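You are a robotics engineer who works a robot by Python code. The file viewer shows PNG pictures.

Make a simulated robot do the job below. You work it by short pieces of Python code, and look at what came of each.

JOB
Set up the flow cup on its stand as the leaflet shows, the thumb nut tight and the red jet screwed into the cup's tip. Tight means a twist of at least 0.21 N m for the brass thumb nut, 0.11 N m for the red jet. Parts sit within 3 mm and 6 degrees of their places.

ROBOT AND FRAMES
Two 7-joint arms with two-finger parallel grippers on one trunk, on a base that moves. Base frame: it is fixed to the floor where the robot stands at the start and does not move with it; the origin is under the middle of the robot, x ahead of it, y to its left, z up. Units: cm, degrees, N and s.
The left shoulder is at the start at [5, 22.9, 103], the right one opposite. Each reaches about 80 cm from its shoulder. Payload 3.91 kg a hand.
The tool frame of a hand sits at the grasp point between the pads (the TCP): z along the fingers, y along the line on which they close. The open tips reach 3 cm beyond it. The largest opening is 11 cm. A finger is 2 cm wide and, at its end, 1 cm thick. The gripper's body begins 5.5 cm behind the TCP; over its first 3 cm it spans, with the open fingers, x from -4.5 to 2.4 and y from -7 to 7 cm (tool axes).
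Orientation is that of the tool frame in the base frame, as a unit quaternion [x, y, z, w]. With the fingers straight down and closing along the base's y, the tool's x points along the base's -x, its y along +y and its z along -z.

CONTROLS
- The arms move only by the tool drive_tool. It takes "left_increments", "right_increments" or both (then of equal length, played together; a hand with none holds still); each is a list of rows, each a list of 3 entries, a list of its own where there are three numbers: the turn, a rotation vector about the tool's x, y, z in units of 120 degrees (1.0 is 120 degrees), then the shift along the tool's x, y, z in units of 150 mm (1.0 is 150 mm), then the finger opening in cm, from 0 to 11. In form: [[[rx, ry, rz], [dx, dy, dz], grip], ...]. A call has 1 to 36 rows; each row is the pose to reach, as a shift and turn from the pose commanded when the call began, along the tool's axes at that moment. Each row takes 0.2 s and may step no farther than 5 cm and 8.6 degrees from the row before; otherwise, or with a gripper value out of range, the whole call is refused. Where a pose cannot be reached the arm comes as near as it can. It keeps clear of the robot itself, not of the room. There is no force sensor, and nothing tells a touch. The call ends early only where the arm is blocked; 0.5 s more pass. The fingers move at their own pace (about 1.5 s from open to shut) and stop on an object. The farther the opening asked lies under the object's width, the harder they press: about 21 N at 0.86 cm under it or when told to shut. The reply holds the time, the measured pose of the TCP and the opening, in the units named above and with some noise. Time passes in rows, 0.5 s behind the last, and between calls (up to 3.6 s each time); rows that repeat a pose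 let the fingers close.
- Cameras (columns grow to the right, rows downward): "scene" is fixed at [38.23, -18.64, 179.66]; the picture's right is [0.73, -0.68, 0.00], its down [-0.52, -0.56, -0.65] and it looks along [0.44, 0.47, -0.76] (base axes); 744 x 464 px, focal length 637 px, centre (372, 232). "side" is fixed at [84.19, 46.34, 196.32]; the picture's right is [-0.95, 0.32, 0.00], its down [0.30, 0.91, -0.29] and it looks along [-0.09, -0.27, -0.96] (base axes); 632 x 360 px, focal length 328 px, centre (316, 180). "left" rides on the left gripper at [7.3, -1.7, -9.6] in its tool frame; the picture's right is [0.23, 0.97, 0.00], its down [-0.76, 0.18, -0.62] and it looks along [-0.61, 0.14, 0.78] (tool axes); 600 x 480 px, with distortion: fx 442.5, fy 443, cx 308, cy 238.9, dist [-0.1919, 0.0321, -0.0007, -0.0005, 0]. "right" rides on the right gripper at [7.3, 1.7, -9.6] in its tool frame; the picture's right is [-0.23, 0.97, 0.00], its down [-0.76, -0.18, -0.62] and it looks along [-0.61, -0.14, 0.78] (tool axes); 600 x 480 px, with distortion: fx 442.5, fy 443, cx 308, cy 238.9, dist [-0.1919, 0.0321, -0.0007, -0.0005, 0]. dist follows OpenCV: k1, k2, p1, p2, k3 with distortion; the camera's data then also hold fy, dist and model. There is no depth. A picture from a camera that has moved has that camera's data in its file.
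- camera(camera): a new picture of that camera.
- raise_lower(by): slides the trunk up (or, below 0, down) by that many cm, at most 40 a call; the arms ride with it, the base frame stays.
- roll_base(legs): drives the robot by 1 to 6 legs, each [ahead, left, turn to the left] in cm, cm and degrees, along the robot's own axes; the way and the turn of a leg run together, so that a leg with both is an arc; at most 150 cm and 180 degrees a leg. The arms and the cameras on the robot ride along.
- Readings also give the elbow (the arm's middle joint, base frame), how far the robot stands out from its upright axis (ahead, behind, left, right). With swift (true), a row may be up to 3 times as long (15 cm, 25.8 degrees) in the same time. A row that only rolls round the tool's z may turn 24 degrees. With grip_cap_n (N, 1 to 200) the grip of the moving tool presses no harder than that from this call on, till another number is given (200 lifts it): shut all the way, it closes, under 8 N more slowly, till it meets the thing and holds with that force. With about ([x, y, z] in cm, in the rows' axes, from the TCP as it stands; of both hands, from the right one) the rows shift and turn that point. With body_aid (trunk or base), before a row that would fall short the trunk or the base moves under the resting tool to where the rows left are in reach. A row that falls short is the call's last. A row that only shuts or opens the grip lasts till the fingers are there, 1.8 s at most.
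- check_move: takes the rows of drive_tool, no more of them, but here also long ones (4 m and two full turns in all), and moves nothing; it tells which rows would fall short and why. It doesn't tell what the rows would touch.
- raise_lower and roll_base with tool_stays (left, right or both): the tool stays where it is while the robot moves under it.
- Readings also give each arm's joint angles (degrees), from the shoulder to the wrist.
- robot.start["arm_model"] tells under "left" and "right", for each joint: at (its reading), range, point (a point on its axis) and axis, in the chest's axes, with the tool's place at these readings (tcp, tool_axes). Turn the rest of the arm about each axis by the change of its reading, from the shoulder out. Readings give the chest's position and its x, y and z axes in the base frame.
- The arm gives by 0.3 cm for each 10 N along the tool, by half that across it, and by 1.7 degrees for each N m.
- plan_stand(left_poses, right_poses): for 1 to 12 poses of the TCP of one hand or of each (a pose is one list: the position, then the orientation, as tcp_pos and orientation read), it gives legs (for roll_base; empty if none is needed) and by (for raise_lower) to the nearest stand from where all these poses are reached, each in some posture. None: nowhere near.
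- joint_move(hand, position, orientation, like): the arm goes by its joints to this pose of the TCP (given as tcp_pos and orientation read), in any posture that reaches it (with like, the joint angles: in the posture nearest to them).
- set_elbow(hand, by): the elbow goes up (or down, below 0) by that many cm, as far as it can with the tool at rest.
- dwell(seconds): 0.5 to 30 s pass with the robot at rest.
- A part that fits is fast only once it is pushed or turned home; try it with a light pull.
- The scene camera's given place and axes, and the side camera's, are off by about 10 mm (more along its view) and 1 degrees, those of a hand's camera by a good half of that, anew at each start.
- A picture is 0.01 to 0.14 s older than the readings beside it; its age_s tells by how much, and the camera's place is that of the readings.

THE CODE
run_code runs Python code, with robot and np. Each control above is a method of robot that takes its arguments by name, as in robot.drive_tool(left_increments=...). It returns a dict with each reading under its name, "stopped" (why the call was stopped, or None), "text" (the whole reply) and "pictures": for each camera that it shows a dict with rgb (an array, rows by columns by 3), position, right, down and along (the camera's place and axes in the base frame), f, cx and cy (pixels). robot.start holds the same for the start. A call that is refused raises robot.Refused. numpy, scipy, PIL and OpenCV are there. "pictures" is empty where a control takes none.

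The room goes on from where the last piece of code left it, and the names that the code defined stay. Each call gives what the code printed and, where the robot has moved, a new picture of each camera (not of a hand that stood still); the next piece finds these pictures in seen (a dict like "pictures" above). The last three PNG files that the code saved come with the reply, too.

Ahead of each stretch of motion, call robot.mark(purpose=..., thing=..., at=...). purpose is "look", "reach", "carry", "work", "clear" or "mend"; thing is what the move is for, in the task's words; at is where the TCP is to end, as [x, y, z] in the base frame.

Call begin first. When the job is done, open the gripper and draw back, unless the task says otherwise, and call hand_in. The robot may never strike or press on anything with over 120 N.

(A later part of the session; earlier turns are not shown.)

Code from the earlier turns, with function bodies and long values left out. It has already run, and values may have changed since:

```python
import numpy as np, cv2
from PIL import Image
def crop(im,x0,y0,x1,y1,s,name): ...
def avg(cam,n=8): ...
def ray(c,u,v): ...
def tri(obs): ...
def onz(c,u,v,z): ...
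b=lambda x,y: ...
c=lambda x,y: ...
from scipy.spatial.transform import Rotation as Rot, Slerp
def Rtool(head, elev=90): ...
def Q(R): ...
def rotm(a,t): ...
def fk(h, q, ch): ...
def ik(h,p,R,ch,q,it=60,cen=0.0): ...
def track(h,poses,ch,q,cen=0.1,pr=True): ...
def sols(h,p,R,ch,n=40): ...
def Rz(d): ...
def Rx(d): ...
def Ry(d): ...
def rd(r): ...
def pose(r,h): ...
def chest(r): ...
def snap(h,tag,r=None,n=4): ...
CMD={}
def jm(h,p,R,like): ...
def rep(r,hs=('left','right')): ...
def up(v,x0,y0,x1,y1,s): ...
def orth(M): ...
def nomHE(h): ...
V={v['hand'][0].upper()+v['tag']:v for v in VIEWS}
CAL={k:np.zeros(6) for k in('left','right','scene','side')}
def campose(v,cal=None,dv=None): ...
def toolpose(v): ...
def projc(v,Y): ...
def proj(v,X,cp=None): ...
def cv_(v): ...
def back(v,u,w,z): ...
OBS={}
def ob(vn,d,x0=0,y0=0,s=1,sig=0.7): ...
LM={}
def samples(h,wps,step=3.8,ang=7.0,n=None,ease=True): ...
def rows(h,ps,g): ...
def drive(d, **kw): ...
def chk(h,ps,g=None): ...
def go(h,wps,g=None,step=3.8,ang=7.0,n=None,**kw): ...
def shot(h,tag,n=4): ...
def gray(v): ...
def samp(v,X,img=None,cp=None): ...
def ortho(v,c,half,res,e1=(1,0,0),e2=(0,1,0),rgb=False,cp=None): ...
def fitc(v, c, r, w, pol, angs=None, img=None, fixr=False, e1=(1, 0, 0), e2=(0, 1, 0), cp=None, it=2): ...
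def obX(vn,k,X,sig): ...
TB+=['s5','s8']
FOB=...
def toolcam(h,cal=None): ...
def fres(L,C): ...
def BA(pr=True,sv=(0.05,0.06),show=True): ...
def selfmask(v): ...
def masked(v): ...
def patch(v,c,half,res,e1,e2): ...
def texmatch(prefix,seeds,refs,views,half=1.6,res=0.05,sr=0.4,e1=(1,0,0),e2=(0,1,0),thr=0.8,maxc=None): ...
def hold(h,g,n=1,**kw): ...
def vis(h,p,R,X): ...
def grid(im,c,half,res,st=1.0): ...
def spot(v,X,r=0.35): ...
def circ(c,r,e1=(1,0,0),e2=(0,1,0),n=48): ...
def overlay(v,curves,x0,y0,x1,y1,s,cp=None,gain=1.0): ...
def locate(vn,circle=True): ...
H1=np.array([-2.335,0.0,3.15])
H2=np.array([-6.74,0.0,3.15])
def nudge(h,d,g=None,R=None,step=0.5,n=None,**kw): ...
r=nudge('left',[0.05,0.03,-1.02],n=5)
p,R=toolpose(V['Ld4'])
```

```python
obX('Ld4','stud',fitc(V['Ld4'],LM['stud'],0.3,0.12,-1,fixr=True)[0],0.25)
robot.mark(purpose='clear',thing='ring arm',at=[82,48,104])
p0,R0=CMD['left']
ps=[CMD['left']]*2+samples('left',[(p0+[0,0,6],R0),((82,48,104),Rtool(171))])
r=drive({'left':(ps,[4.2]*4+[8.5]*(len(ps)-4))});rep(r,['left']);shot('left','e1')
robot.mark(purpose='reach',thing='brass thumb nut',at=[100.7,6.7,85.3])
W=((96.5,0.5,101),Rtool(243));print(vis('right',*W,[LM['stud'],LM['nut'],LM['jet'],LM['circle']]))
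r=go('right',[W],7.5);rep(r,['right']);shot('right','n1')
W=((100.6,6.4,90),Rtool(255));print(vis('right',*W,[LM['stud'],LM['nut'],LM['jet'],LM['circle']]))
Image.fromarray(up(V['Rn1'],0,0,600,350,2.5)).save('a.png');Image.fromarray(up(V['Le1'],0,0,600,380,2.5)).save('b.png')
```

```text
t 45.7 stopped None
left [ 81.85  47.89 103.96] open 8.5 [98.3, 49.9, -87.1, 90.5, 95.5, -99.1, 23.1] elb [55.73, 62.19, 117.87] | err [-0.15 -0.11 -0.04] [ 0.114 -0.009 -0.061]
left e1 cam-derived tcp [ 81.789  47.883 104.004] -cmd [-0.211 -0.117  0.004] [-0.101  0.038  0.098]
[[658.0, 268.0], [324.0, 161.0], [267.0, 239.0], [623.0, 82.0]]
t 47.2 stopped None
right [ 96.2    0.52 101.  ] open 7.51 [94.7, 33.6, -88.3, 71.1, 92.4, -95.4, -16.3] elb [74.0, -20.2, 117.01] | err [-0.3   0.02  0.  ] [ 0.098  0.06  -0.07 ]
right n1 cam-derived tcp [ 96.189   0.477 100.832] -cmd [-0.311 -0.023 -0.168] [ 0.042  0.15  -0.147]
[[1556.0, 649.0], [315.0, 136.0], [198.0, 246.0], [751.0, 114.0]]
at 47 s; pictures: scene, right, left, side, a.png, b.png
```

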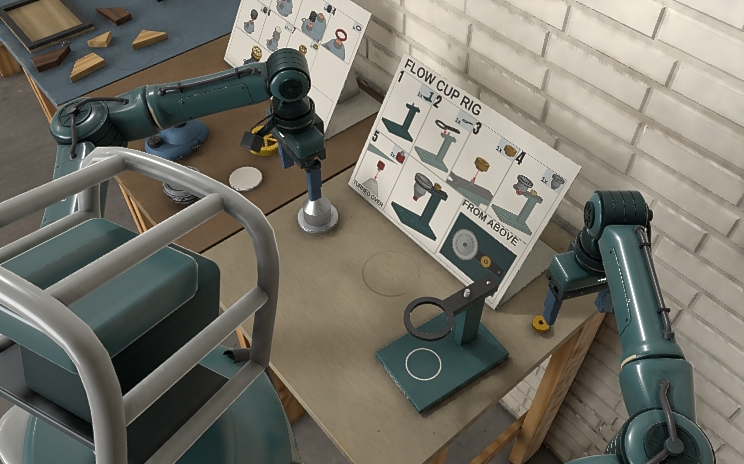

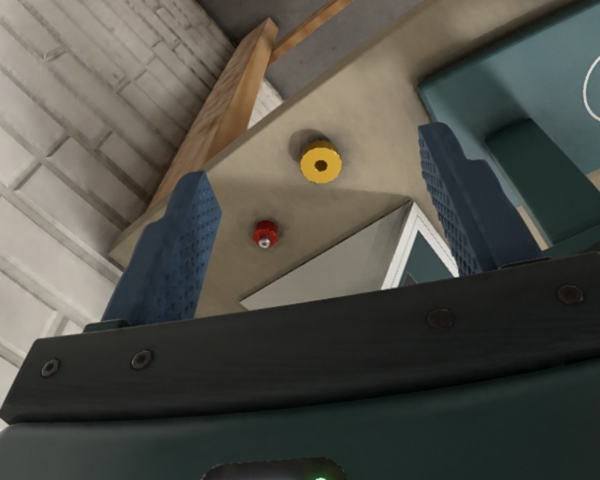

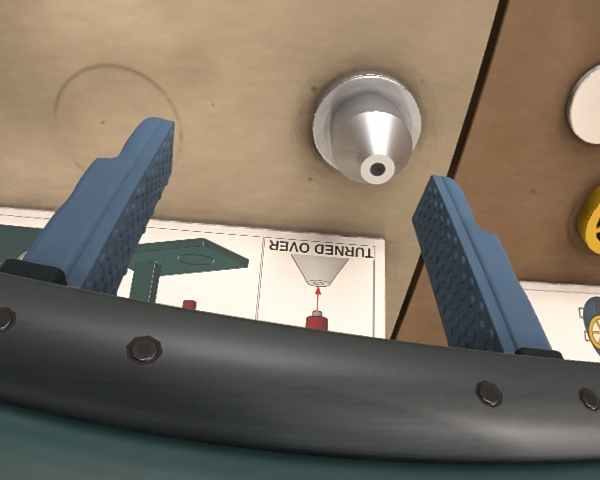

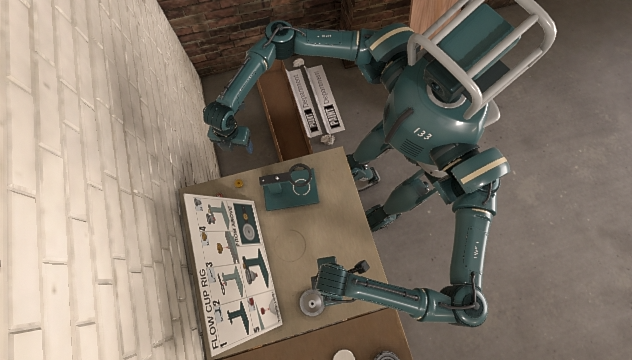

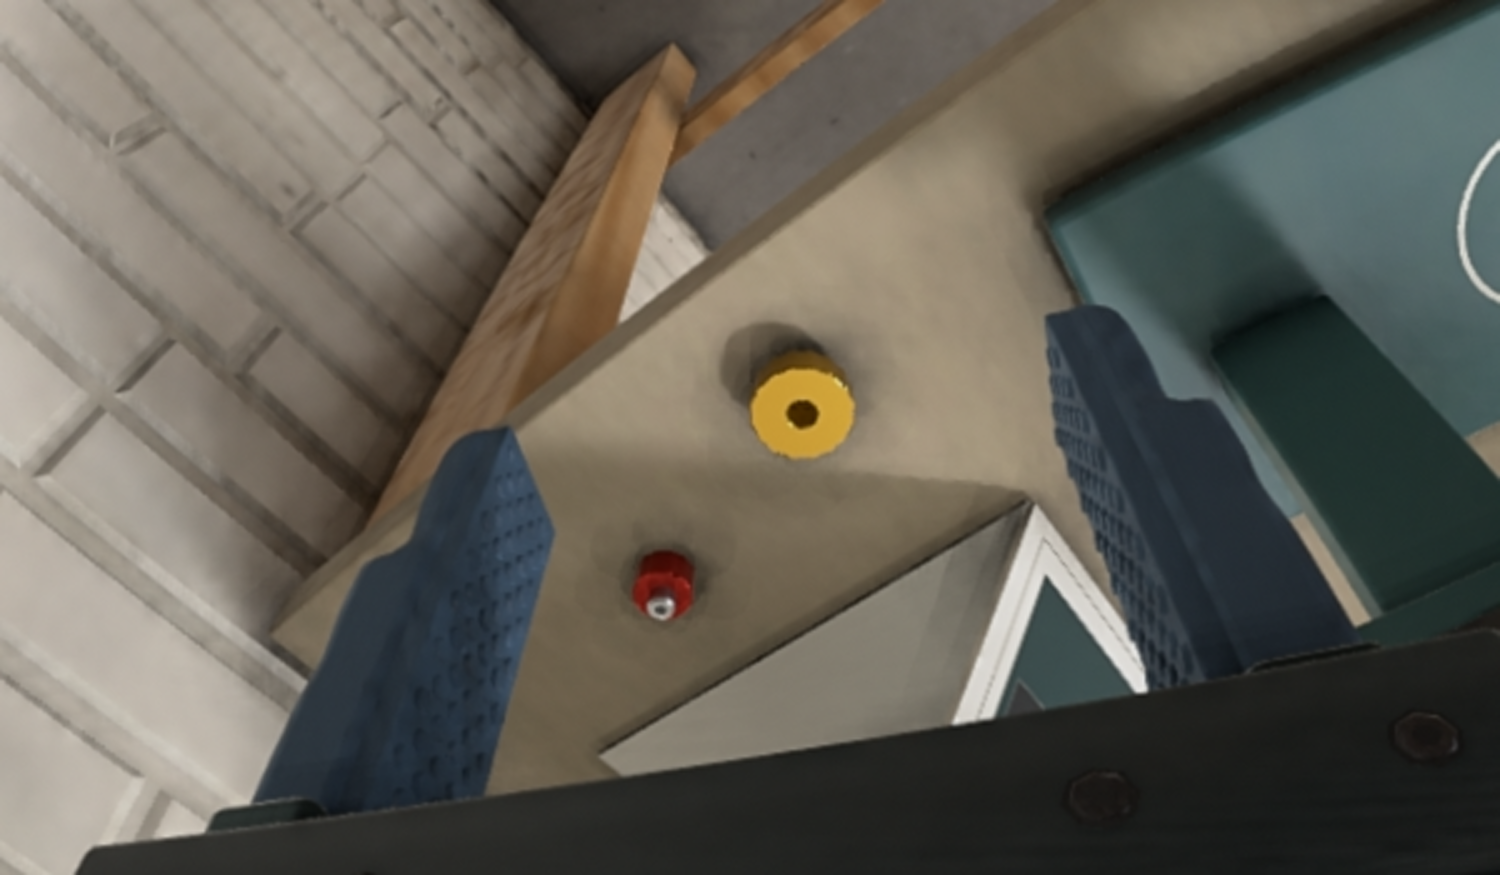

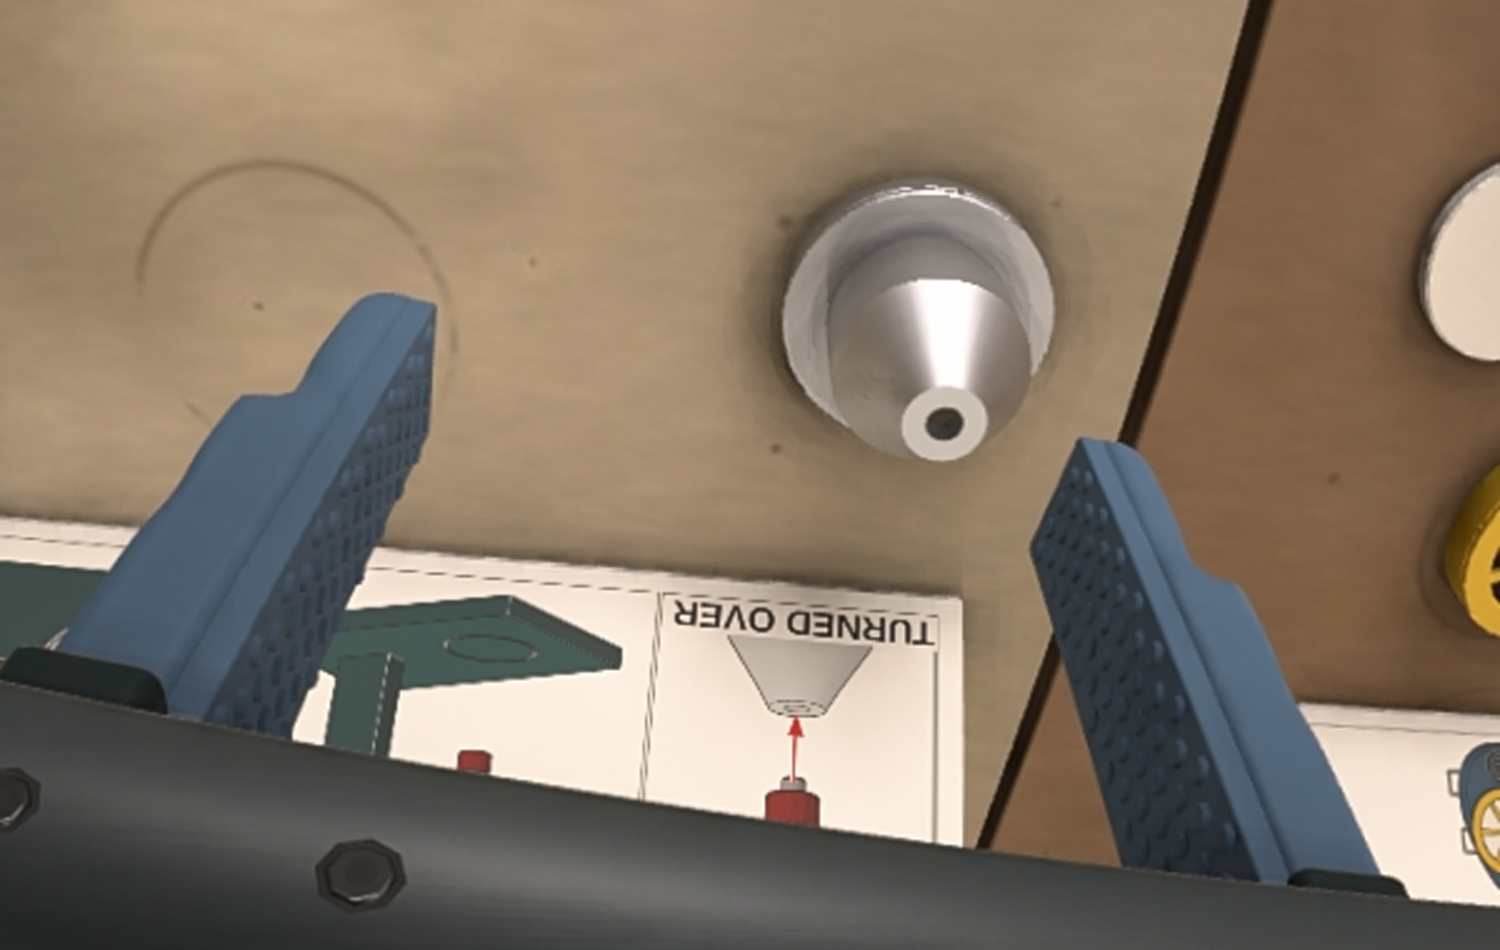

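```python
r=go('right',[((100.7,6.6,89.5),Rtool(255))],4.8,step=3);rep(r,['right']);shot('right','n2')
Image.fromarray(up(V['Rn2'],150,60,450,320,4)).save('a.png')
Image.fromarray(np.vstack([np.hstack([up(V['Rrolled'],130,160,210,240,6),up(V['Rrolled'],440,95,520,175,6)]),np.hstack([up(V['Rn1'],165,150,245,230,6),up(V['Rn1'],390,100,470,180,6)])])).save('b.png')
```

```text
t 49.1 stopped None
right [100.63   6.67  89.43] open 4.81 [83.5, 15.8, -89.4, 45.3, 86.5, -84.9, -36.6] elb [76.29, -10.61, 111.17] | err [-0.07  0.07 -0.07] [0.021 0.161 0.137]
right n2 cam-derived tcp [100.786   6.611  89.543] -cmd [0.086 0.011 0.043] [0.05  0.203 0.183]
at 49 s; pictures: scene, right, side, a.png, b.png
```

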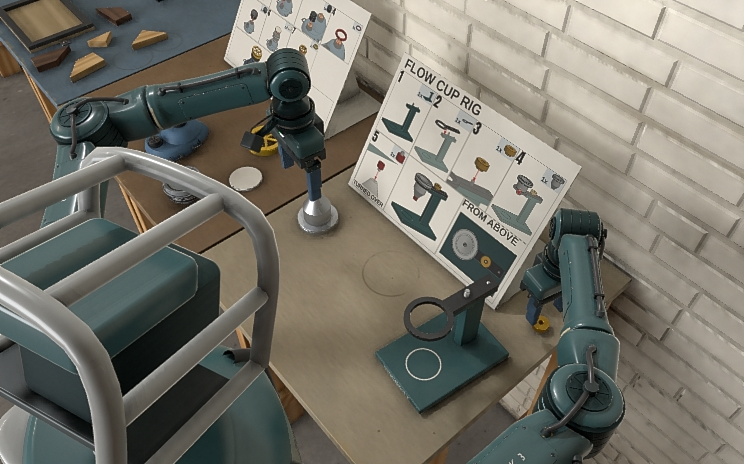

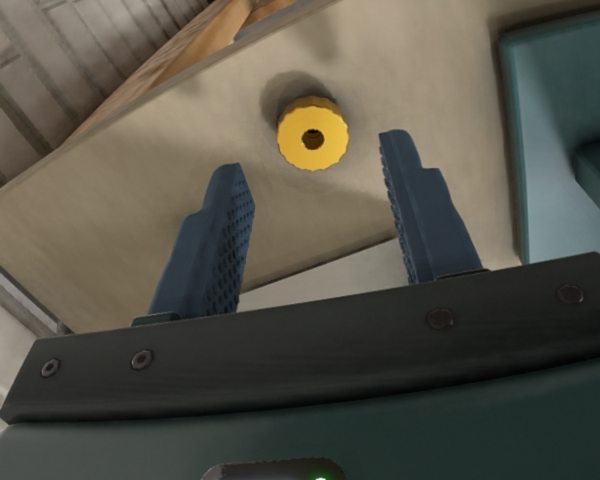

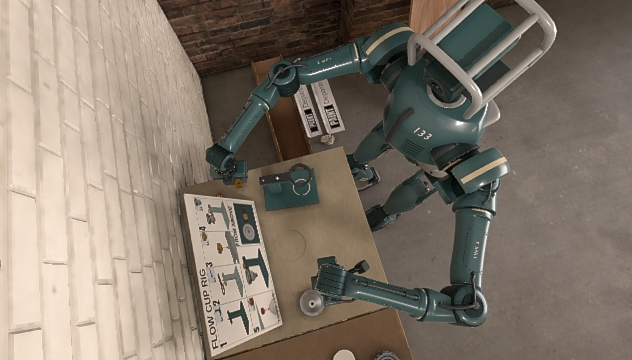

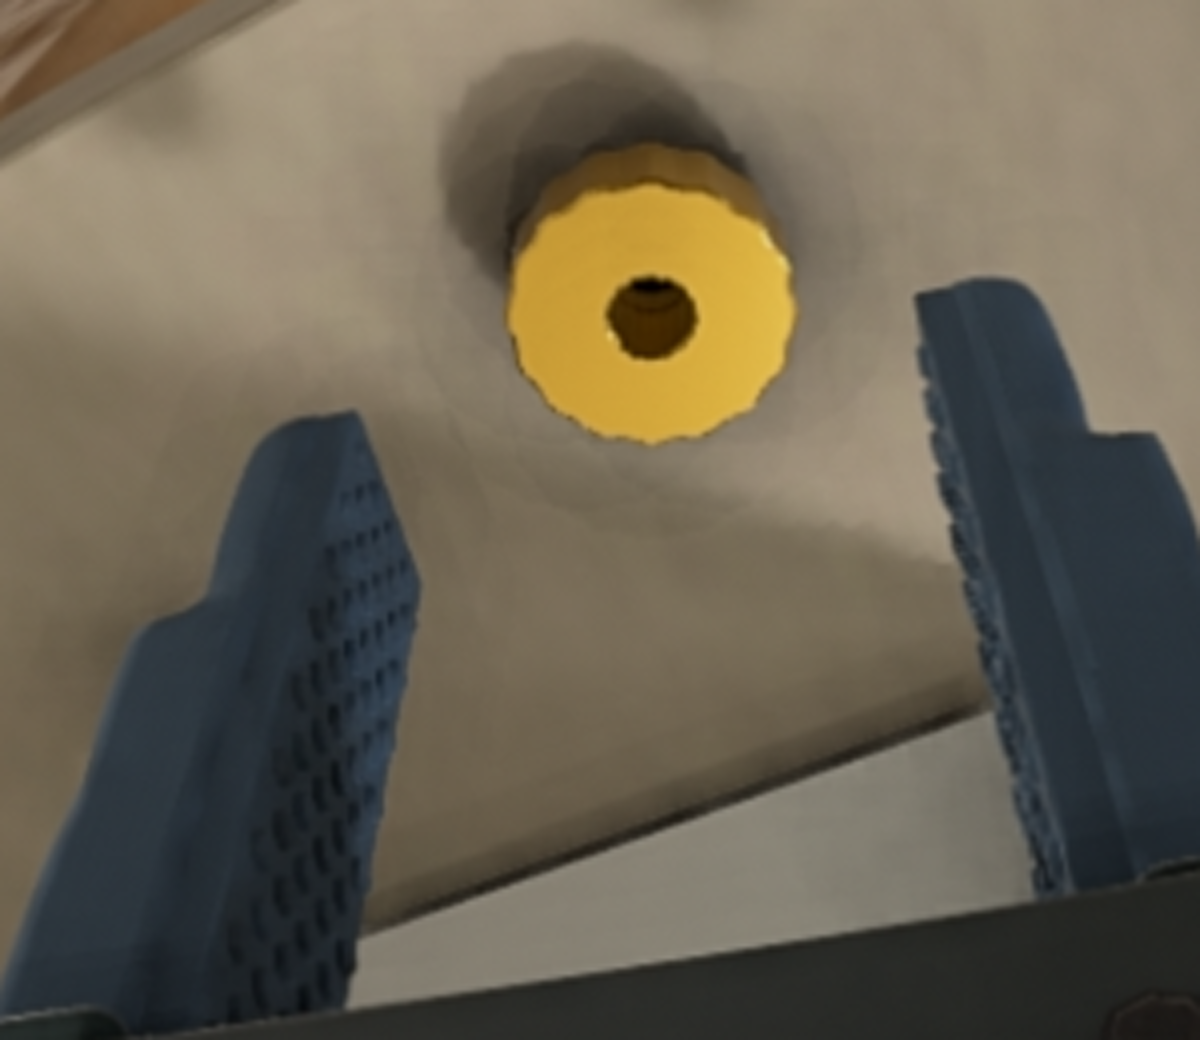

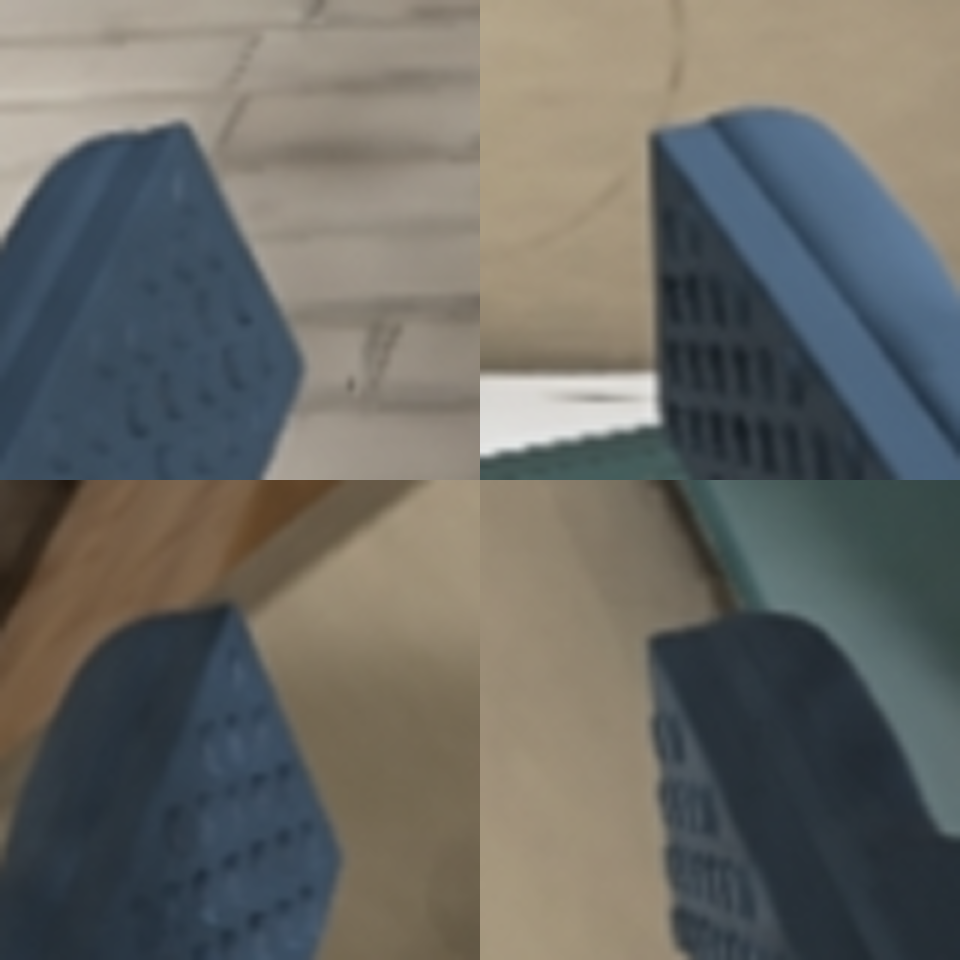

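```python
f=lambda x0,y0,s,x,y:(x0+x/s-.5,y0+y/s-.5)
FOB['right']=[(11.0,1,-1,*f(130,160,6,185,121)),(11.0,-1,-1,*f(130,160,6,306,366)),(11.0,1,1,*f(440,95,6,649-480,132)),
 (7.5,1,-1,*f(165,150,6,233,601-480)),(7.5,-1,-1,*f(165,150,6,343,858-480)),(7.5,1,1,*f(390,100,6,647-480,639-480)),
 (4.8,1,-1,*f(150,60,4,355,409)),(4.8,-1,-1,*f(150,60,4,421,580)),(4.8,1,1,*f(150,60,4,916,296))]
ob('Rn1',{'jet':(661,609),'leafBR':(1034,503)},0,0,2.5,0.6)
for vn in('Rn1','Rn2','Rpre','Rrolled'):
    v=V[vn];c0=back(v,*{'Rn1':(320.3,165.2),'Rn2':(312.6,138.8),'Rpre':proj(v,LM['nut']),'Rrolled':proj(v,LM['nut'])}[vn],LM['nut'][2])
    a=fitc(v,c0,0.42,0.25,1);b_=fitc(v,a[0],1.4,0.3,-1,img=v['rgb'][...,0].astype(np.float32)-v['rgb'][...,2]);print(vn,a,b_);obX(vn,'nut',a[0],0.25 if vn!='Rrolled' else 0.4)
locate('Rn1');locate('Le1');obX('Le1','cuptip',fitc(V['Le1'],LM['cuptip'],0.48,0.35,1)[0],0.25)
BA(sv=(0.09,0.08),show=['stud','pin','circle','dot','nut','jet','cuptip','fing']);print(fres(LM,CAL))
p,R=toolpose(V['Rn2']);print(p,p-CMD['right'][0])
n_=LM['nut'];Image.fromarray(overlay(V['Rn2'],[circ(n_,1.45),circ(n_-[0,0,1.0],1.45),circ(n_,0.44)],255,70,370,185,8)).save('a.png')
```

```text
Rn1 (array([100.759,   6.724,  83.375]), np.float64(0.4554951295339776), np.float64(0.009175292258735868), np.int64(72)) (array([100.769,   6.719,  83.375]), np.float64(1.4675714313756933), np.float64(0.01083447880038213), np.int64(72))
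Rn2 (array([100.948,   6.812,  83.375]), np.float64(0.46807875272518007), np.float64(0.008266706286957665), np.int64(72)) (array([100.948,   6.796,  83.375]), np.float64(1.4770521195091828), np.float64(0.019084831990107576), np.int64(72))
Rpre (array([100.735,   6.719,  83.375]), np.float64(0.44267081794416807), np.float64(0.015375350083810135), np.int64(72)) (array([100.719,   6.718,  83.375]), np.float64(1.4671870924312327), np.float64(0.02249425825632867), np.int64(72))
Rrolled (array([100.772,   6.702,  83.375]), np.float64(0.4043907237959562), np.float64(0.019883525701390875), np.int64(72)) (array([100.67 ,   6.676,  83.375]), np.float64(1.5045432913614745), np.float64(0.02652091848908056), np.int64(72))
numpy/_core/fromnumeric.py:3860: RuntimeWarning: Mean of empty slice.
  return _methods._mean(a, axis=axis, dtype=dtype,
numpy/_core/_methods.py:144: RuntimeWarning: invalid value encountered in scalar divide
  ret = ret.dtype.type(ret / rcount)
_t {}
_l {'Rn1': 1}
Rn1 ['nut', 'jet', 'circle', 'leafBR']
_t {'Le1': 16}
_l {'Le1': 7}
Le1 ['s2', 'stain']
left [ 0.246  0.13  -0.155 -0.216 -0.083  0.096] +- [0.019 0.037 0.072 0.062 0.062 0.064]
right [ 0.01   0.43  -1.195  0.11  -0.653 -0.315] +- [0.033 0.045 0.08  0.109 0.103 0.08 ]
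scene [ 0.195  0.087  0.662  0.222 -0.723 -0.17 ] +- [0.467 0.505 0.298 0.237 0.218 0.179]
side [-0.356  0.136  0.128 -0.097 -0.062 -0.551] +- [0.794 0.813 0.583 0.411 0.401 0.313]
La1 41 rms 1.41 ['_t205', '_t227'] [-0.069 -0.01   0.078 -0.022 -0.05  -0.027]
La2 13 rms 0.82 ['_t161'] [ 0.004  0.049 -0.054  0.041  0.007 -0.016]
La3 8 rms 0.20 [] [-0.035  0.029  0.094 -0.01   0.008  0.007]
La4 2 rms 0.09 [] [ 0.038 -0.002  0.042 -0.011  0.011  0.004]
Lb1 49 rms 1.13 ['_t110', '_t183'] [-0.054  0.038 -0.    -0.063 -0.012  0.044]
Lb2 50 rms 0.35 [] [ 0.087  0.077  0.039  0.027  0.098 -0.039]
Lc1 8 rms 0.32 [] [ 0.048  0.021  0.009  0.002 -0.     0.054]
Lc2 5 rms 0.18 [] [ 0.119  0.023 -0.031 -0.005  0.03   0.008]
Lc3 5 rms 0.35 [] [-0.129 -0.003 -0.059  0.02  -0.031  0.021]
Ld1 25 rms 0.32 [] [ 0.012 -0.057 -0.017 -0.023 -0.031 -0.018]
Ld2 25 rms 0.79 ['_t299'] [ 0.055  0.1    0.072 -0.052  0.068 -0.041]
Ld3 23 rms 0.30 [] [-0.005 -0.02  -0.006  0.007  0.011 -0.025]
Ld4 25 rms 1.28 ['s4', '_l36'] [-0.034 -0.016 -0.056  0.053 -0.039 -0.012]
Le1 26 rms 0.38 [] [-0.044  0.018 -0.038  0.019 -0.027  0.108]
Lpre 69 rms 0.29 [] [ 0.015 -0.074  0.011 -0.015 -0.018  0.006]
Lrolled 40 rms 0.86 ['_t161'] [ 0.004 -0.09  -0.014  0.034 -0.033 -0.037]
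Rn1 5 rms 0.39 [] [ 0.04  -0.011 -0.006  0.002 -0.013  0.015]
Rn2 1 rms 0.12 [] [-0.1   -0.067 -0.051  0.028  0.013  0.003]
Rpre 5 rms 0.35 [] [ 0.029 -0.007 -0.051  0.002 -0.027 -0.006]
Rrolled 66 rms 0.83 ['_t126', '_t214'] [ 0.015  0.003  0.042 -0.007  0.011 -0.014]
sc 15 rms 0.25 [] 
sd 10 rms 0.29 [] 
cuptip [88.009 52.992 89.118] +- [0.093 0.057 0.158] 6
stud [87.029 13.841 98.761] +- [0.046 0.032 0.082] 6
pin [91.383 13.164 97.52 ] +- [0.05  0.037 0.088] 4
nut [100.787   6.723  83.409] +- [0.053 0.046 0.097] 7
jet [108.626   9.054  83.84 ] +- [0.082 0.054 0.109] 5
circle [79.837 14.965 83.307] +- [0.038 0.032 0.08 ] 11
dot [89.018 32.151 81.88 ] +- [0.036 0.03  0.077] 13
fing [0.963 0.09  3.021] +- [0.01  0.017 0.049] 0
[-0.371  1.126  0.424  0.234 -0.133  0.104  0.215 -0.176  0.777 -0.08  -0.682  0.198 -0.499  0.135  0.146 -0.221 -0.651 -0.027  0.732  0.364 -0.287
  0.253  0.5   -0.729 -0.05  -0.075 -0.035 -0.278 -0.019  0.449  0.128  0.101  0.04  -0.328 -0.312  0.159 -0.328  0.339  0.154 -0.131  1.274 -0.291
 -0.424]
[100.681   6.541  89.489] [-0.019 -0.059 -0.011]
at 49 s; pictures: a.png
```

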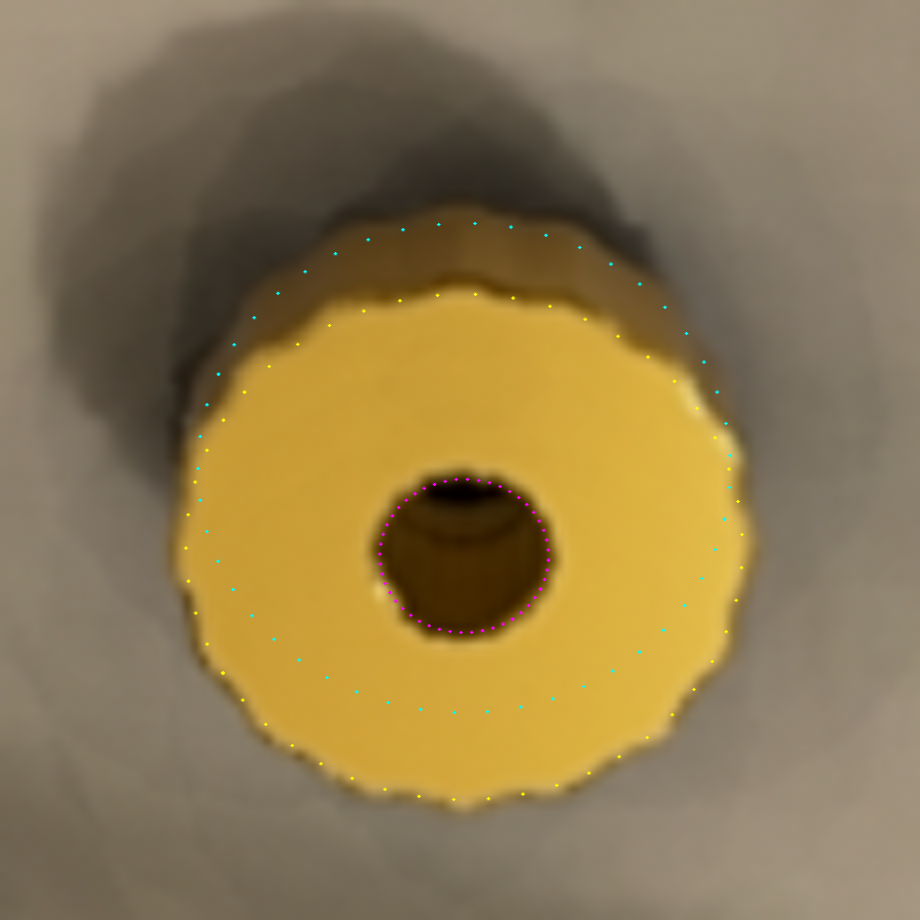

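```python
r=go('right',[((100.8,6.76,85.25),Rtool(255))],4.4,step=1.5);rep(r,['right']);v=shot('right','n3')
def yel(v): return v['rgb'][...,0].astype(np.float32)-v['rgb'][...,2]
p,R=toolpose(v);zt_=p[2]-LM['nut'][2];cpR=toolcam('right')
print(zt_,fitc(v,[0,0,zt_],0.46,0.25,1,cp=cpR),fitc(v,[0,0,zt_],1.47,0.3,-1,img=yel(v),cp=cpR))
```

```text
t 50.5 stopped None
right [100.73   6.89  85.25] open 4.39 [80.4, 13.4, -92.2, 40.7, 87.4, -80.1, -38.6] elb [75.85, -9.12, 109.3] | err [-0.07  0.13  0.  ] [0.112 0.231 0.207]
right n3 cam-derived tcp [100.756   6.776  85.159] -cmd [-0.044  0.016 -0.091] [0.058 0.285 0.24 ]
1.7504785177645772 (array([ 0.13 , -0.115,  1.75 ]), np.float64(0.4797191750753232), np.float64(0.007406518813852486), np.int64(72)) (array([ 0.142, -0.113,  1.75 ]), np.float64(1.473791366384688), np.float64(0.018197393845857723), np.int64(72))
at 50 s; pictures: scene, right, side
```

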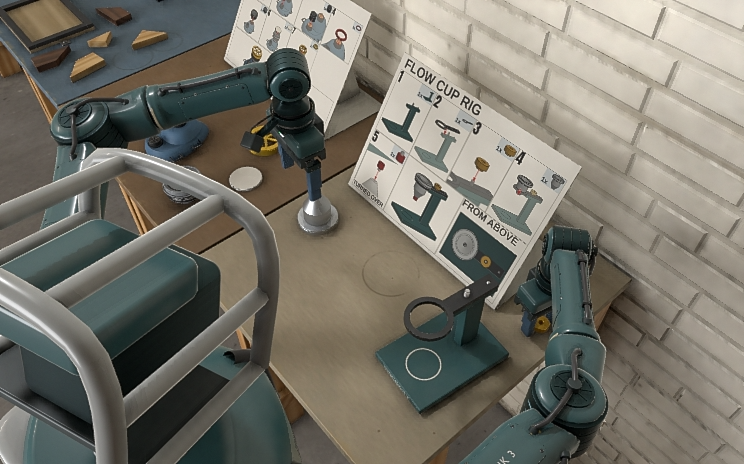

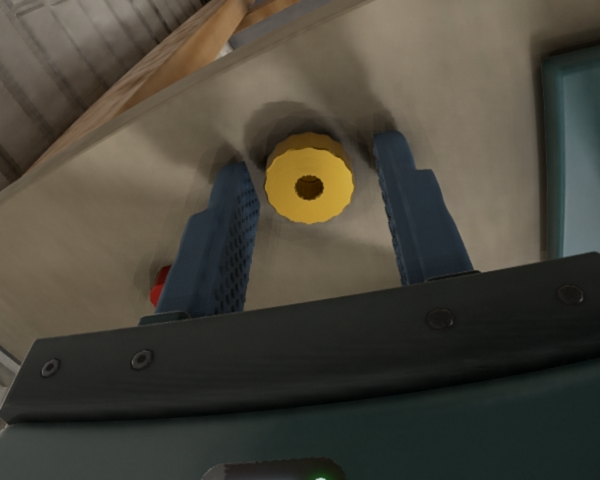

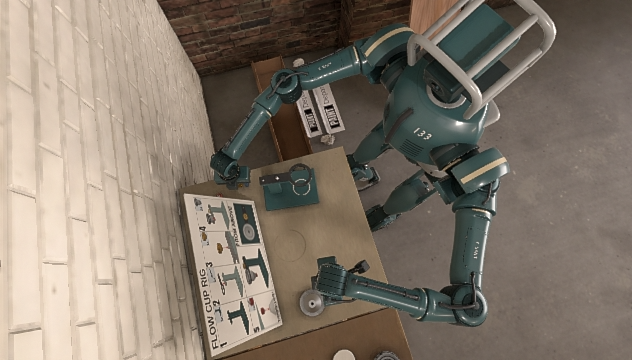

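```python
p0,R0=CMD['right'];p1=p0+R0@np.array([0.08,-0.1,0])
r=drive({'right':([(p1,R0)]*4,0.0)});rep(r,['right']);v=shot('right','n4')
def nutfit(v,z=1.8):
    a=fitc(v,[0,0,z],0.47,0.25,1,cp=cpR);b_=fitc(v,a[0],1.47,0.25,-1,img=yel(v),cp=cpR,angs=np.r_[-50:51:3,130:231:3]);return a[0].round(3),round(a[1],3),b_[0].round(3),round(b_[1],3)
print(nutfit(v))
robot.mark(purpose='carry',thing='brass thumb nut',at=[87.0,13.8,102])
for p,hd in [((96,7,104),290),((93,9,104.5),320),((92,10,104),340),((90,11,104.5),380),((88,12,104),400),((87,13.8,103),410)]:
    print(p,hd,vis('right',p,Rtool(hd),[LM['stud'],LM['pin'],LM['circle']]))
r=go('right',[(p1+[0,0,5],R0)],0.0,step=2);rep(r,['right']);v=shot('right','n5');print(nutfit(v))
```

```text
t 51.3 stopped None
right [100.84   6.46  85.25] open 2.89 [80.5, 13.5, -92.1, 40.6, 87.3, -80.2, -38.7] elb [76.18, -9.06, 109.84] | err [-0.036 -0.197  0.   ] [-0.07   0.091  0.137]
right n4 cam-derived tcp [100.966   6.612  85.217] -cmd [ 0.09  -0.045 -0.033] [-0.084  0.046  0.071]
(array([-0.059,  0.009,  1.8  ]), np.float64(0.475), array([-0.044, -0.025,  1.8  ]), np.float64(1.467))
(96, 7, 104) 290 [[468.0, 285.0], [388.0, 252.0], [493.0, 171.0]]
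(93, 9, 104.5) 320 [[349.0, 273.0], [288.0, 208.0], [394.0, 195.0]]
(92, 10, 104) 340 [[302.0, 262.0], [262.0, 176.0], [342.0, 200.0]]
(90, 11, 104.5) 380 [[241.0, 192.0], [265.0, 89.0], [250.0, 163.0]]
(88, 12, 104) 400 [[261.0, 144.0], [326.0, 46.0], [231.0, 124.0]]
(87, 13.8, 103) 410 [[313.0, 154.0], [399.0, 66.0], [242.0, 118.0]]
t 52.6 stopped None
right [100.91   6.66  90.33] open 2.89 [84.7, 15.4, -90.1, 44.7, 87.5, -85.3, -36.8] elb [76.14, -10.54, 111.82] | err [0.034 0.003 0.08 ] [-0.07   0.091  0.137]
right n5 cam-derived tcp [100.991   6.767  90.086] -cmd [ 0.115  0.11  -0.164] [0.016 0.094 0.044]
(array([-0.06 ,  0.011,  1.8  ]), np.float64(0.475), array([-0.046, -0.021,  1.8  ]), np.float64(1.467))
at 53 s; pictures: scene, right, side
```

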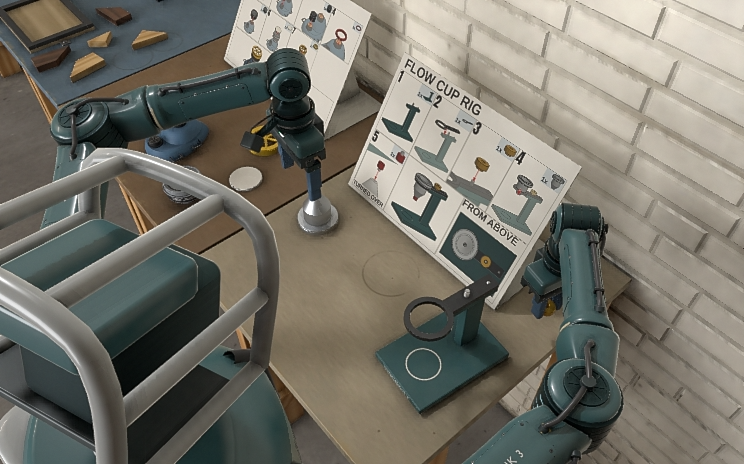

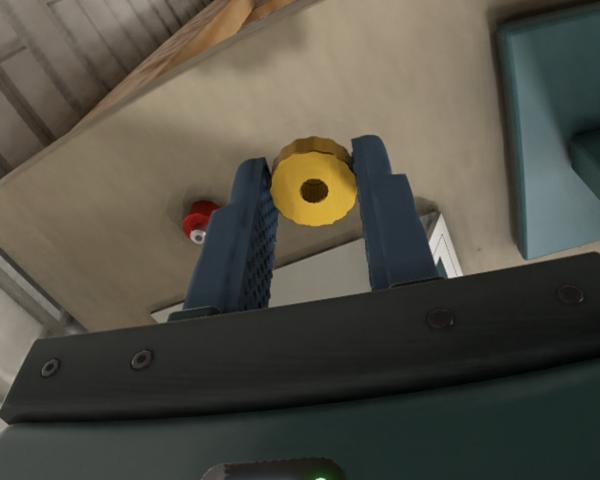

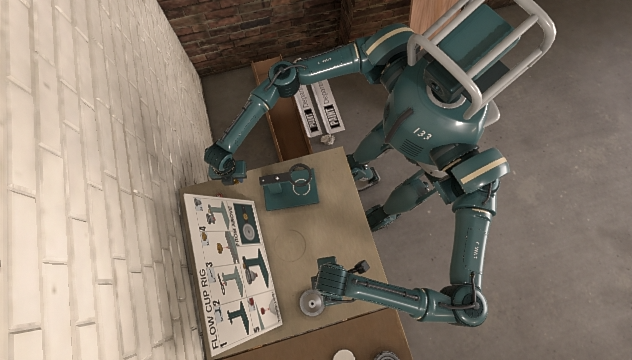

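```python
p0,R0=CMD['right']
r=go('right',[((100,6.7,101),Rtool(275)),((92.3,9.7,104.5),Rtool(335))],0.0);rep(r,['right']);v=shot('right','n6')
NC=np.array([-0.05,0,3.35]);Rn=Rtool(405);Pn=LM['stud']-Rn@NC
ps=samples('right',[(Pn+[0,0,1.5],Rtool(390)),(Pn+[0,0,0.5],Rn)],step=2,ang=7);print(chk('right',ps))
r=drive({'right':(ps,0.0)});rep(r,['right']);v=shot('right','n7');print(nutfit(v));print(r['text'])
Image.fromarray(up(V['Rn6'],0,0,600,350,2.5)).save('a.png');Image.fromarray(up(V['Rn7'],0,0,600,350,2.5)).save('b.png')
```

```text
t 55.5 stopped None
right [ 92.38   9.82 104.61] open 2.89 [98.4, 23.6, -86.2, 73.3, 95.4, -99.1, -95.7] elb [75.3, -14.46, 118.8] | err [0.08 0.12 0.11] [ 0.112 -0.025 -0.07 ]
right n6 cam-derived tcp [ 92.379   9.73  104.593] -cmd [0.079 0.03  0.093] [-0.072 -0.012 -0.06 ]
every row is in reach
t 58.4 stopped None
right [ 87.01  13.79 102.59] open 2.89 [94.9, 22.0, -84.4, 84.4, 93.8, -97.7, -153.3] elb [75.66, -13.9, 117.35] | err [-0.054 -0.087 -0.021] [ 0.044 -0.106  0.178]
right n7 cam-derived tcp [ 87.104  13.824 102.56 ] -cmd [ 0.039 -0.053 -0.05 ] [ 0.063 -0.138  0.064]
(array([-0.021,  0.005,  1.8  ]), np.float64(0.43), array([0.008, 0.01 , 1.8  ]), np.float64(1.485))
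time: 58.4
left_tcp_pos: [81.85, 47.91, 103.96]
left_orientation: [0.079, 0.997, 0.001, 0.0]
left_opening: 8.5
left_joint angles: [99.1, 49.9, -88.0, 90.5, 95.9, -98.9, 23.1]
left_elbow: [55.9, 61.95, 118.2]
right_tcp_pos: [87.01, 13.79, 102.59]
right_orientation: [0.923, 0.384, 0.001, 0.0]
right_opening: 2.89
right_joint angles: [94.9, 22.0, -84.4, 84.4, 93.8, -97.7, -153.3]
right_elbow: [75.66, -13.9, 117.35]
right joints allow a turn about the tool's z of: [330.0, -10.0]
trunk travel left (down, up): [-36.5, 13.8]
robot x, y, heading: [36.87, 13.13, 9.2]
stands out: [59.2, 29.5, 51.7, 39.0]
chest position: [36.9, 13.16, 114.77]
chest axes: [[0.9879, 0.1554, 0.0], [-0.1554, 0.9879, 0.0], [0.0, 0.0, 1.0]]
at 58 s; pictures: scene, right, side, a.png, b.png
```

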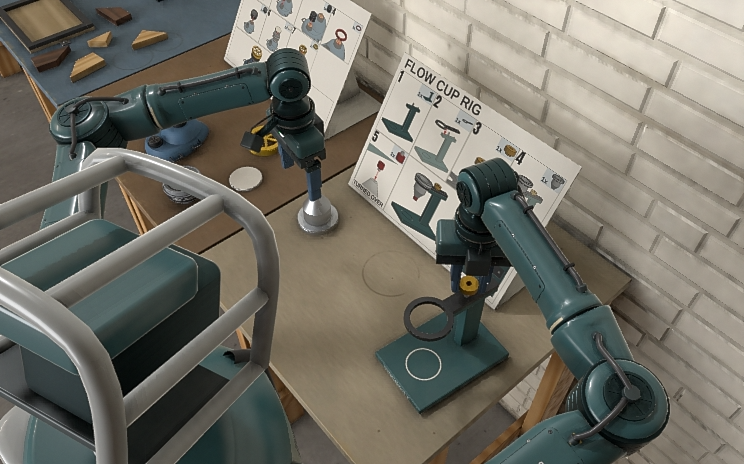

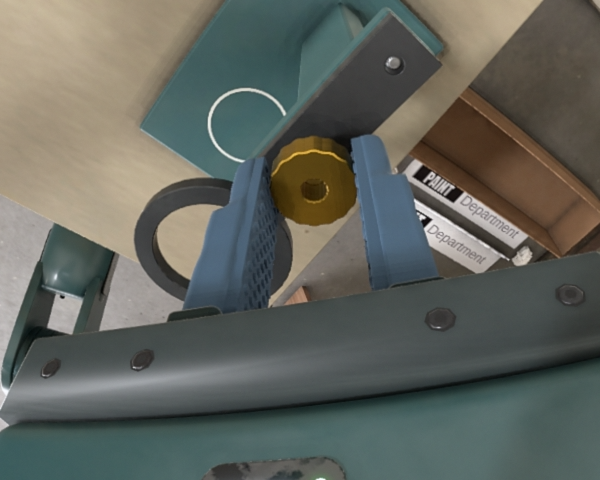

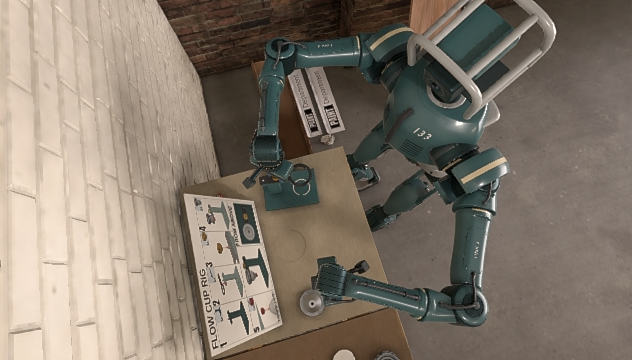

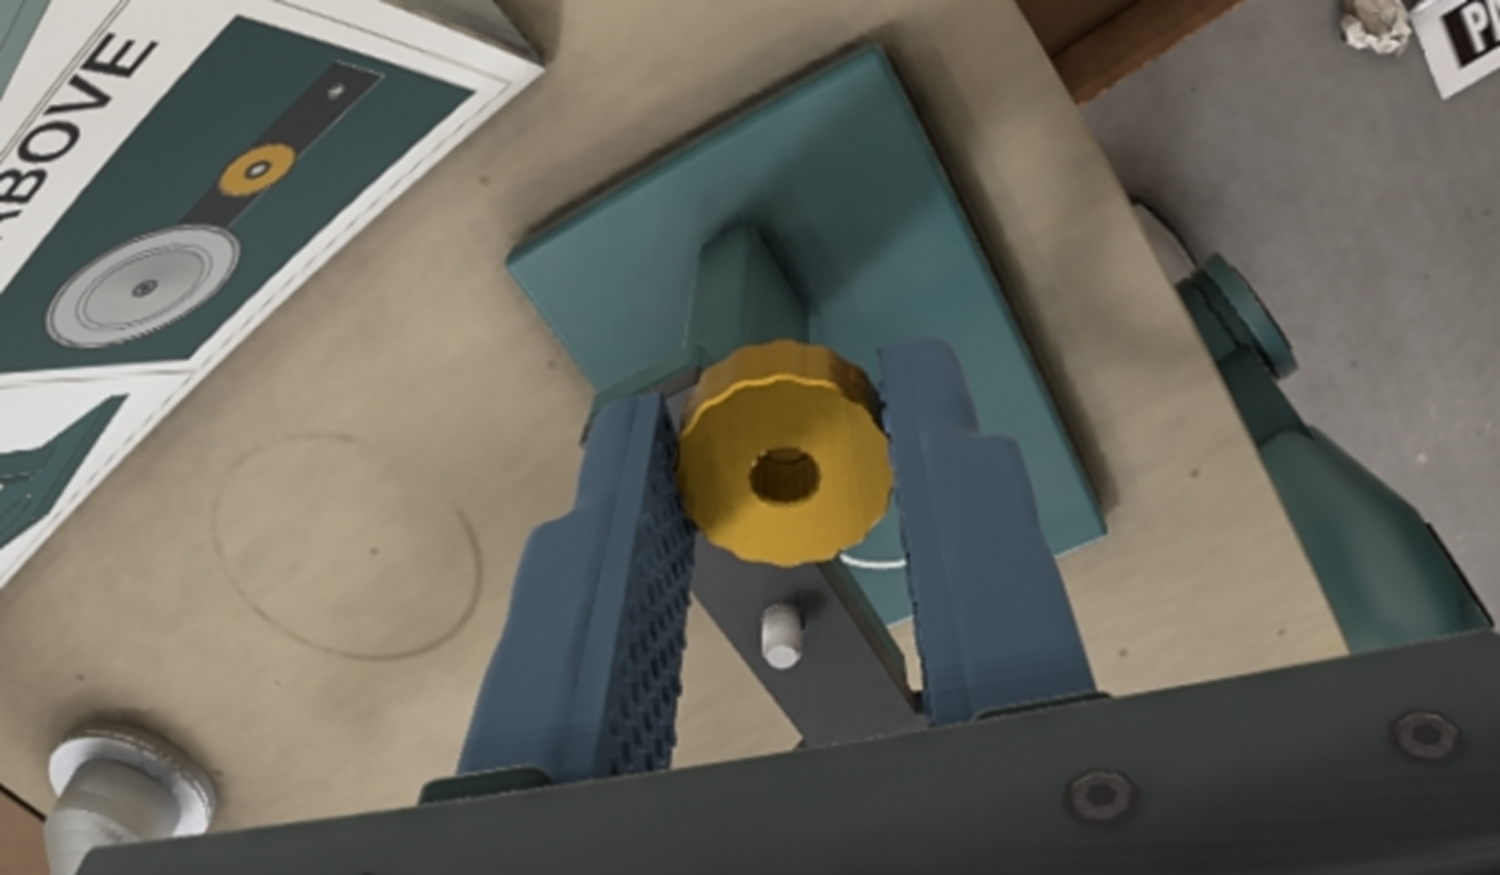

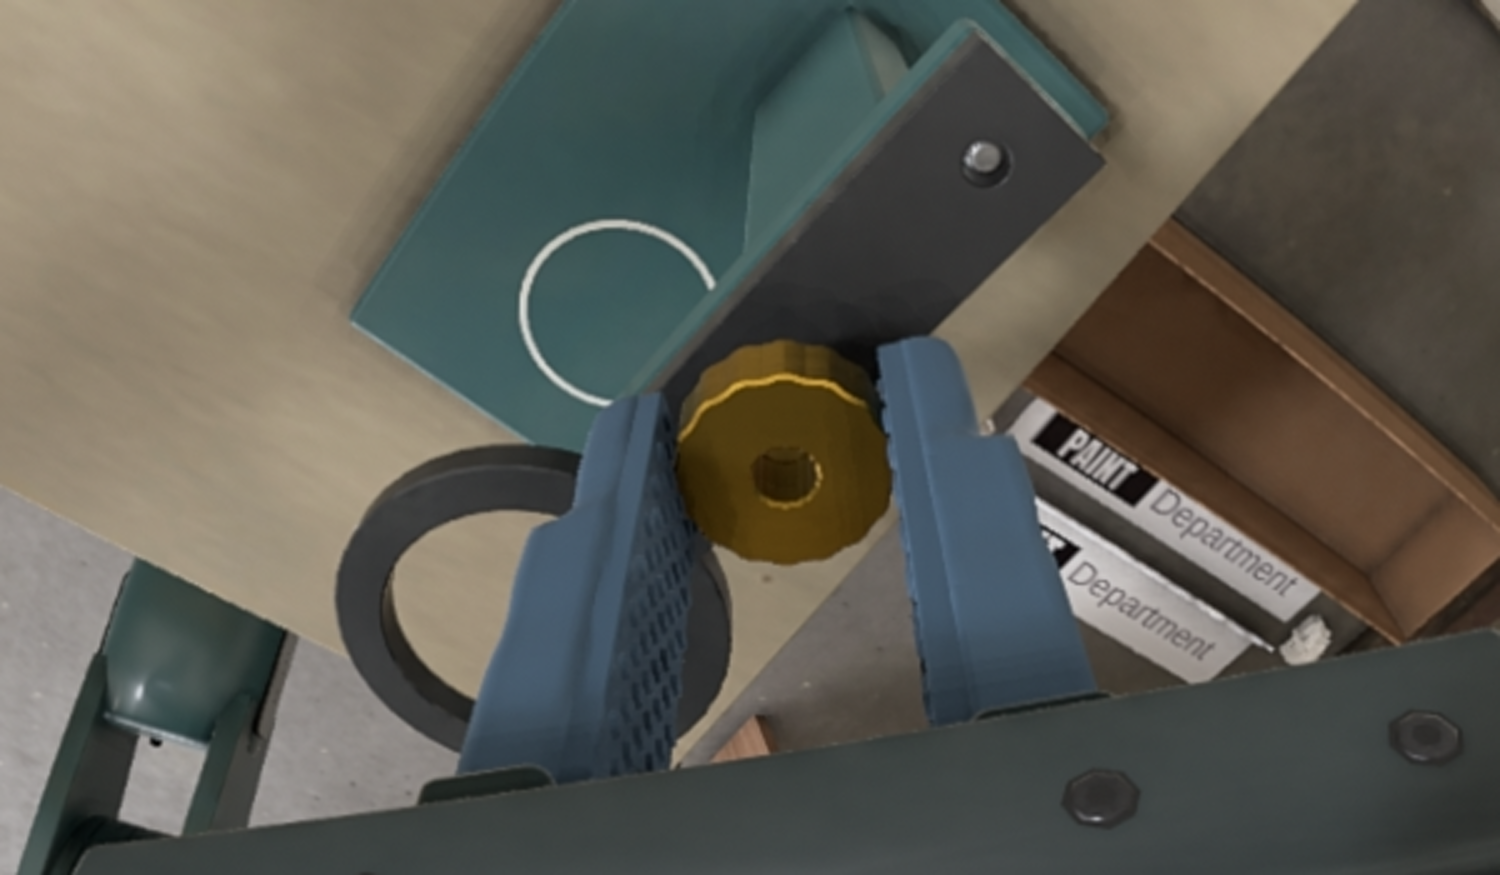

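```python
import warnings;warnings.filterwarnings('ignore')
ob('Rn6',{'stud':(782,656),'pic1':(145,289),'leafBR':(546,68),'s8':(484,180),'s5':(1123,653),'s9':(1281,632),'s10':(1194,473),'pic2':(191,359)},0,0,2.5,0.6)
ob('Rn7',{'pin':(983,156),'s9':(767,579)},0,0,2.5,0.5);TB+=['s9']
del OBS['s9']['Rn7']
obX('Rn6','stud',fitc(V['Rn6'],back(V['Rn6'],782/2.5-.5,656/2.5-.5,LM['stud'][2]),0.3,0.1,-1,fixr=True)[0],0.35)
locate('Rn6');locate('Rn7');print(back(V['Rn7'],767/2.5-.5,579/2.5-.5,81.88),back(V['Rn6'],1281/2.5-.5,632/2.5-.5,81.88),LM['s5'])
BA(sv=(0.09,0.08),show=['stud','pin','circle','dot'],pr=False)
for n in('Rn6','Rn7'):print(n,V[n]['dv'],{k:(proj(V[n],LM[k])-OBS[k][n][:2]).round(1) for k in LM if k[0]!='_' and n in OBS.get(k,{})})
print(CAL['right'],LM['stud'],LM['pin'])
cpR=toolcam('right');print(nutfit(V['Rn5']))
p,R=toolpose(V['Rn7']);print(p,p-CMD['right'][0],'nut-stud',p+R@NC-LM['stud'])
Image.fromarray(np.hstack([overlay(V['Rn7'],[circ(LM['pin'],0.2,n=20),circ([*LM['pin'][:2],97.7],0.33,n=24)],370,40,420,90,12),overlay(V['Rn6'],[circ(LM['stud'],0.3,n=20),circ([*LM['stud'][:2],97.7],0.42,n=24)],288,228,338,278,12)])).save('a.png')
```

```text
_t {'Rn6': 22}
_l {'Rn6': 8}
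Rn6 ['stud', 'leafBR', 'dot', 's2', 's4', 's5', 's8', 'stain', 'pic1', 'pic2', 's9', 's10']
_t {'Rn7': 9}
_l {}
Rn7 ['pin', 'circle']
[73.074  5.764 81.88 ] [63.666  6.154 81.88 ] [66.798 11.875 81.883]
Rn6 [ 0.    -0.055 -0.05  -0.033  0.105 -0.053] {'stud': array([-0.2, -0.1]), 'leafBR': array([-0.1, -0.2]), 'dot': array([0., 0.]), 's2': array([ 0.1, -0. ]), 's4': array([-0.1, -0.1]), 's5': array([0., 0.]), 's8': array([0.2, 0.1]), 'stain': array([ 0.2, -0. ]), 'pic1': array([ 0. , -0.2]), 'pic2': array([-1.4,  0.3])}
Rn7 [-0.062 -0.023  0.019  0.034 -0.048  0.076] {'pin': array([0.1, 0.3]), 'circle': array([-0.1, -0. ])}
[-0.018  0.425 -1.167  0.104 -0.562 -0.295] [87.033 13.853 98.76 ] [91.398 13.178 97.499]
(array([-0.059,  0.007,  1.8  ]), np.float64(0.474), array([-0.045, -0.023,  1.8  ]), np.float64(1.463))
[ 87.042  13.812 102.575] [-0.023 -0.065 -0.036] nut-stud [-0.017 -0.072  0.465]
at 58 s; pictures: a.png
```

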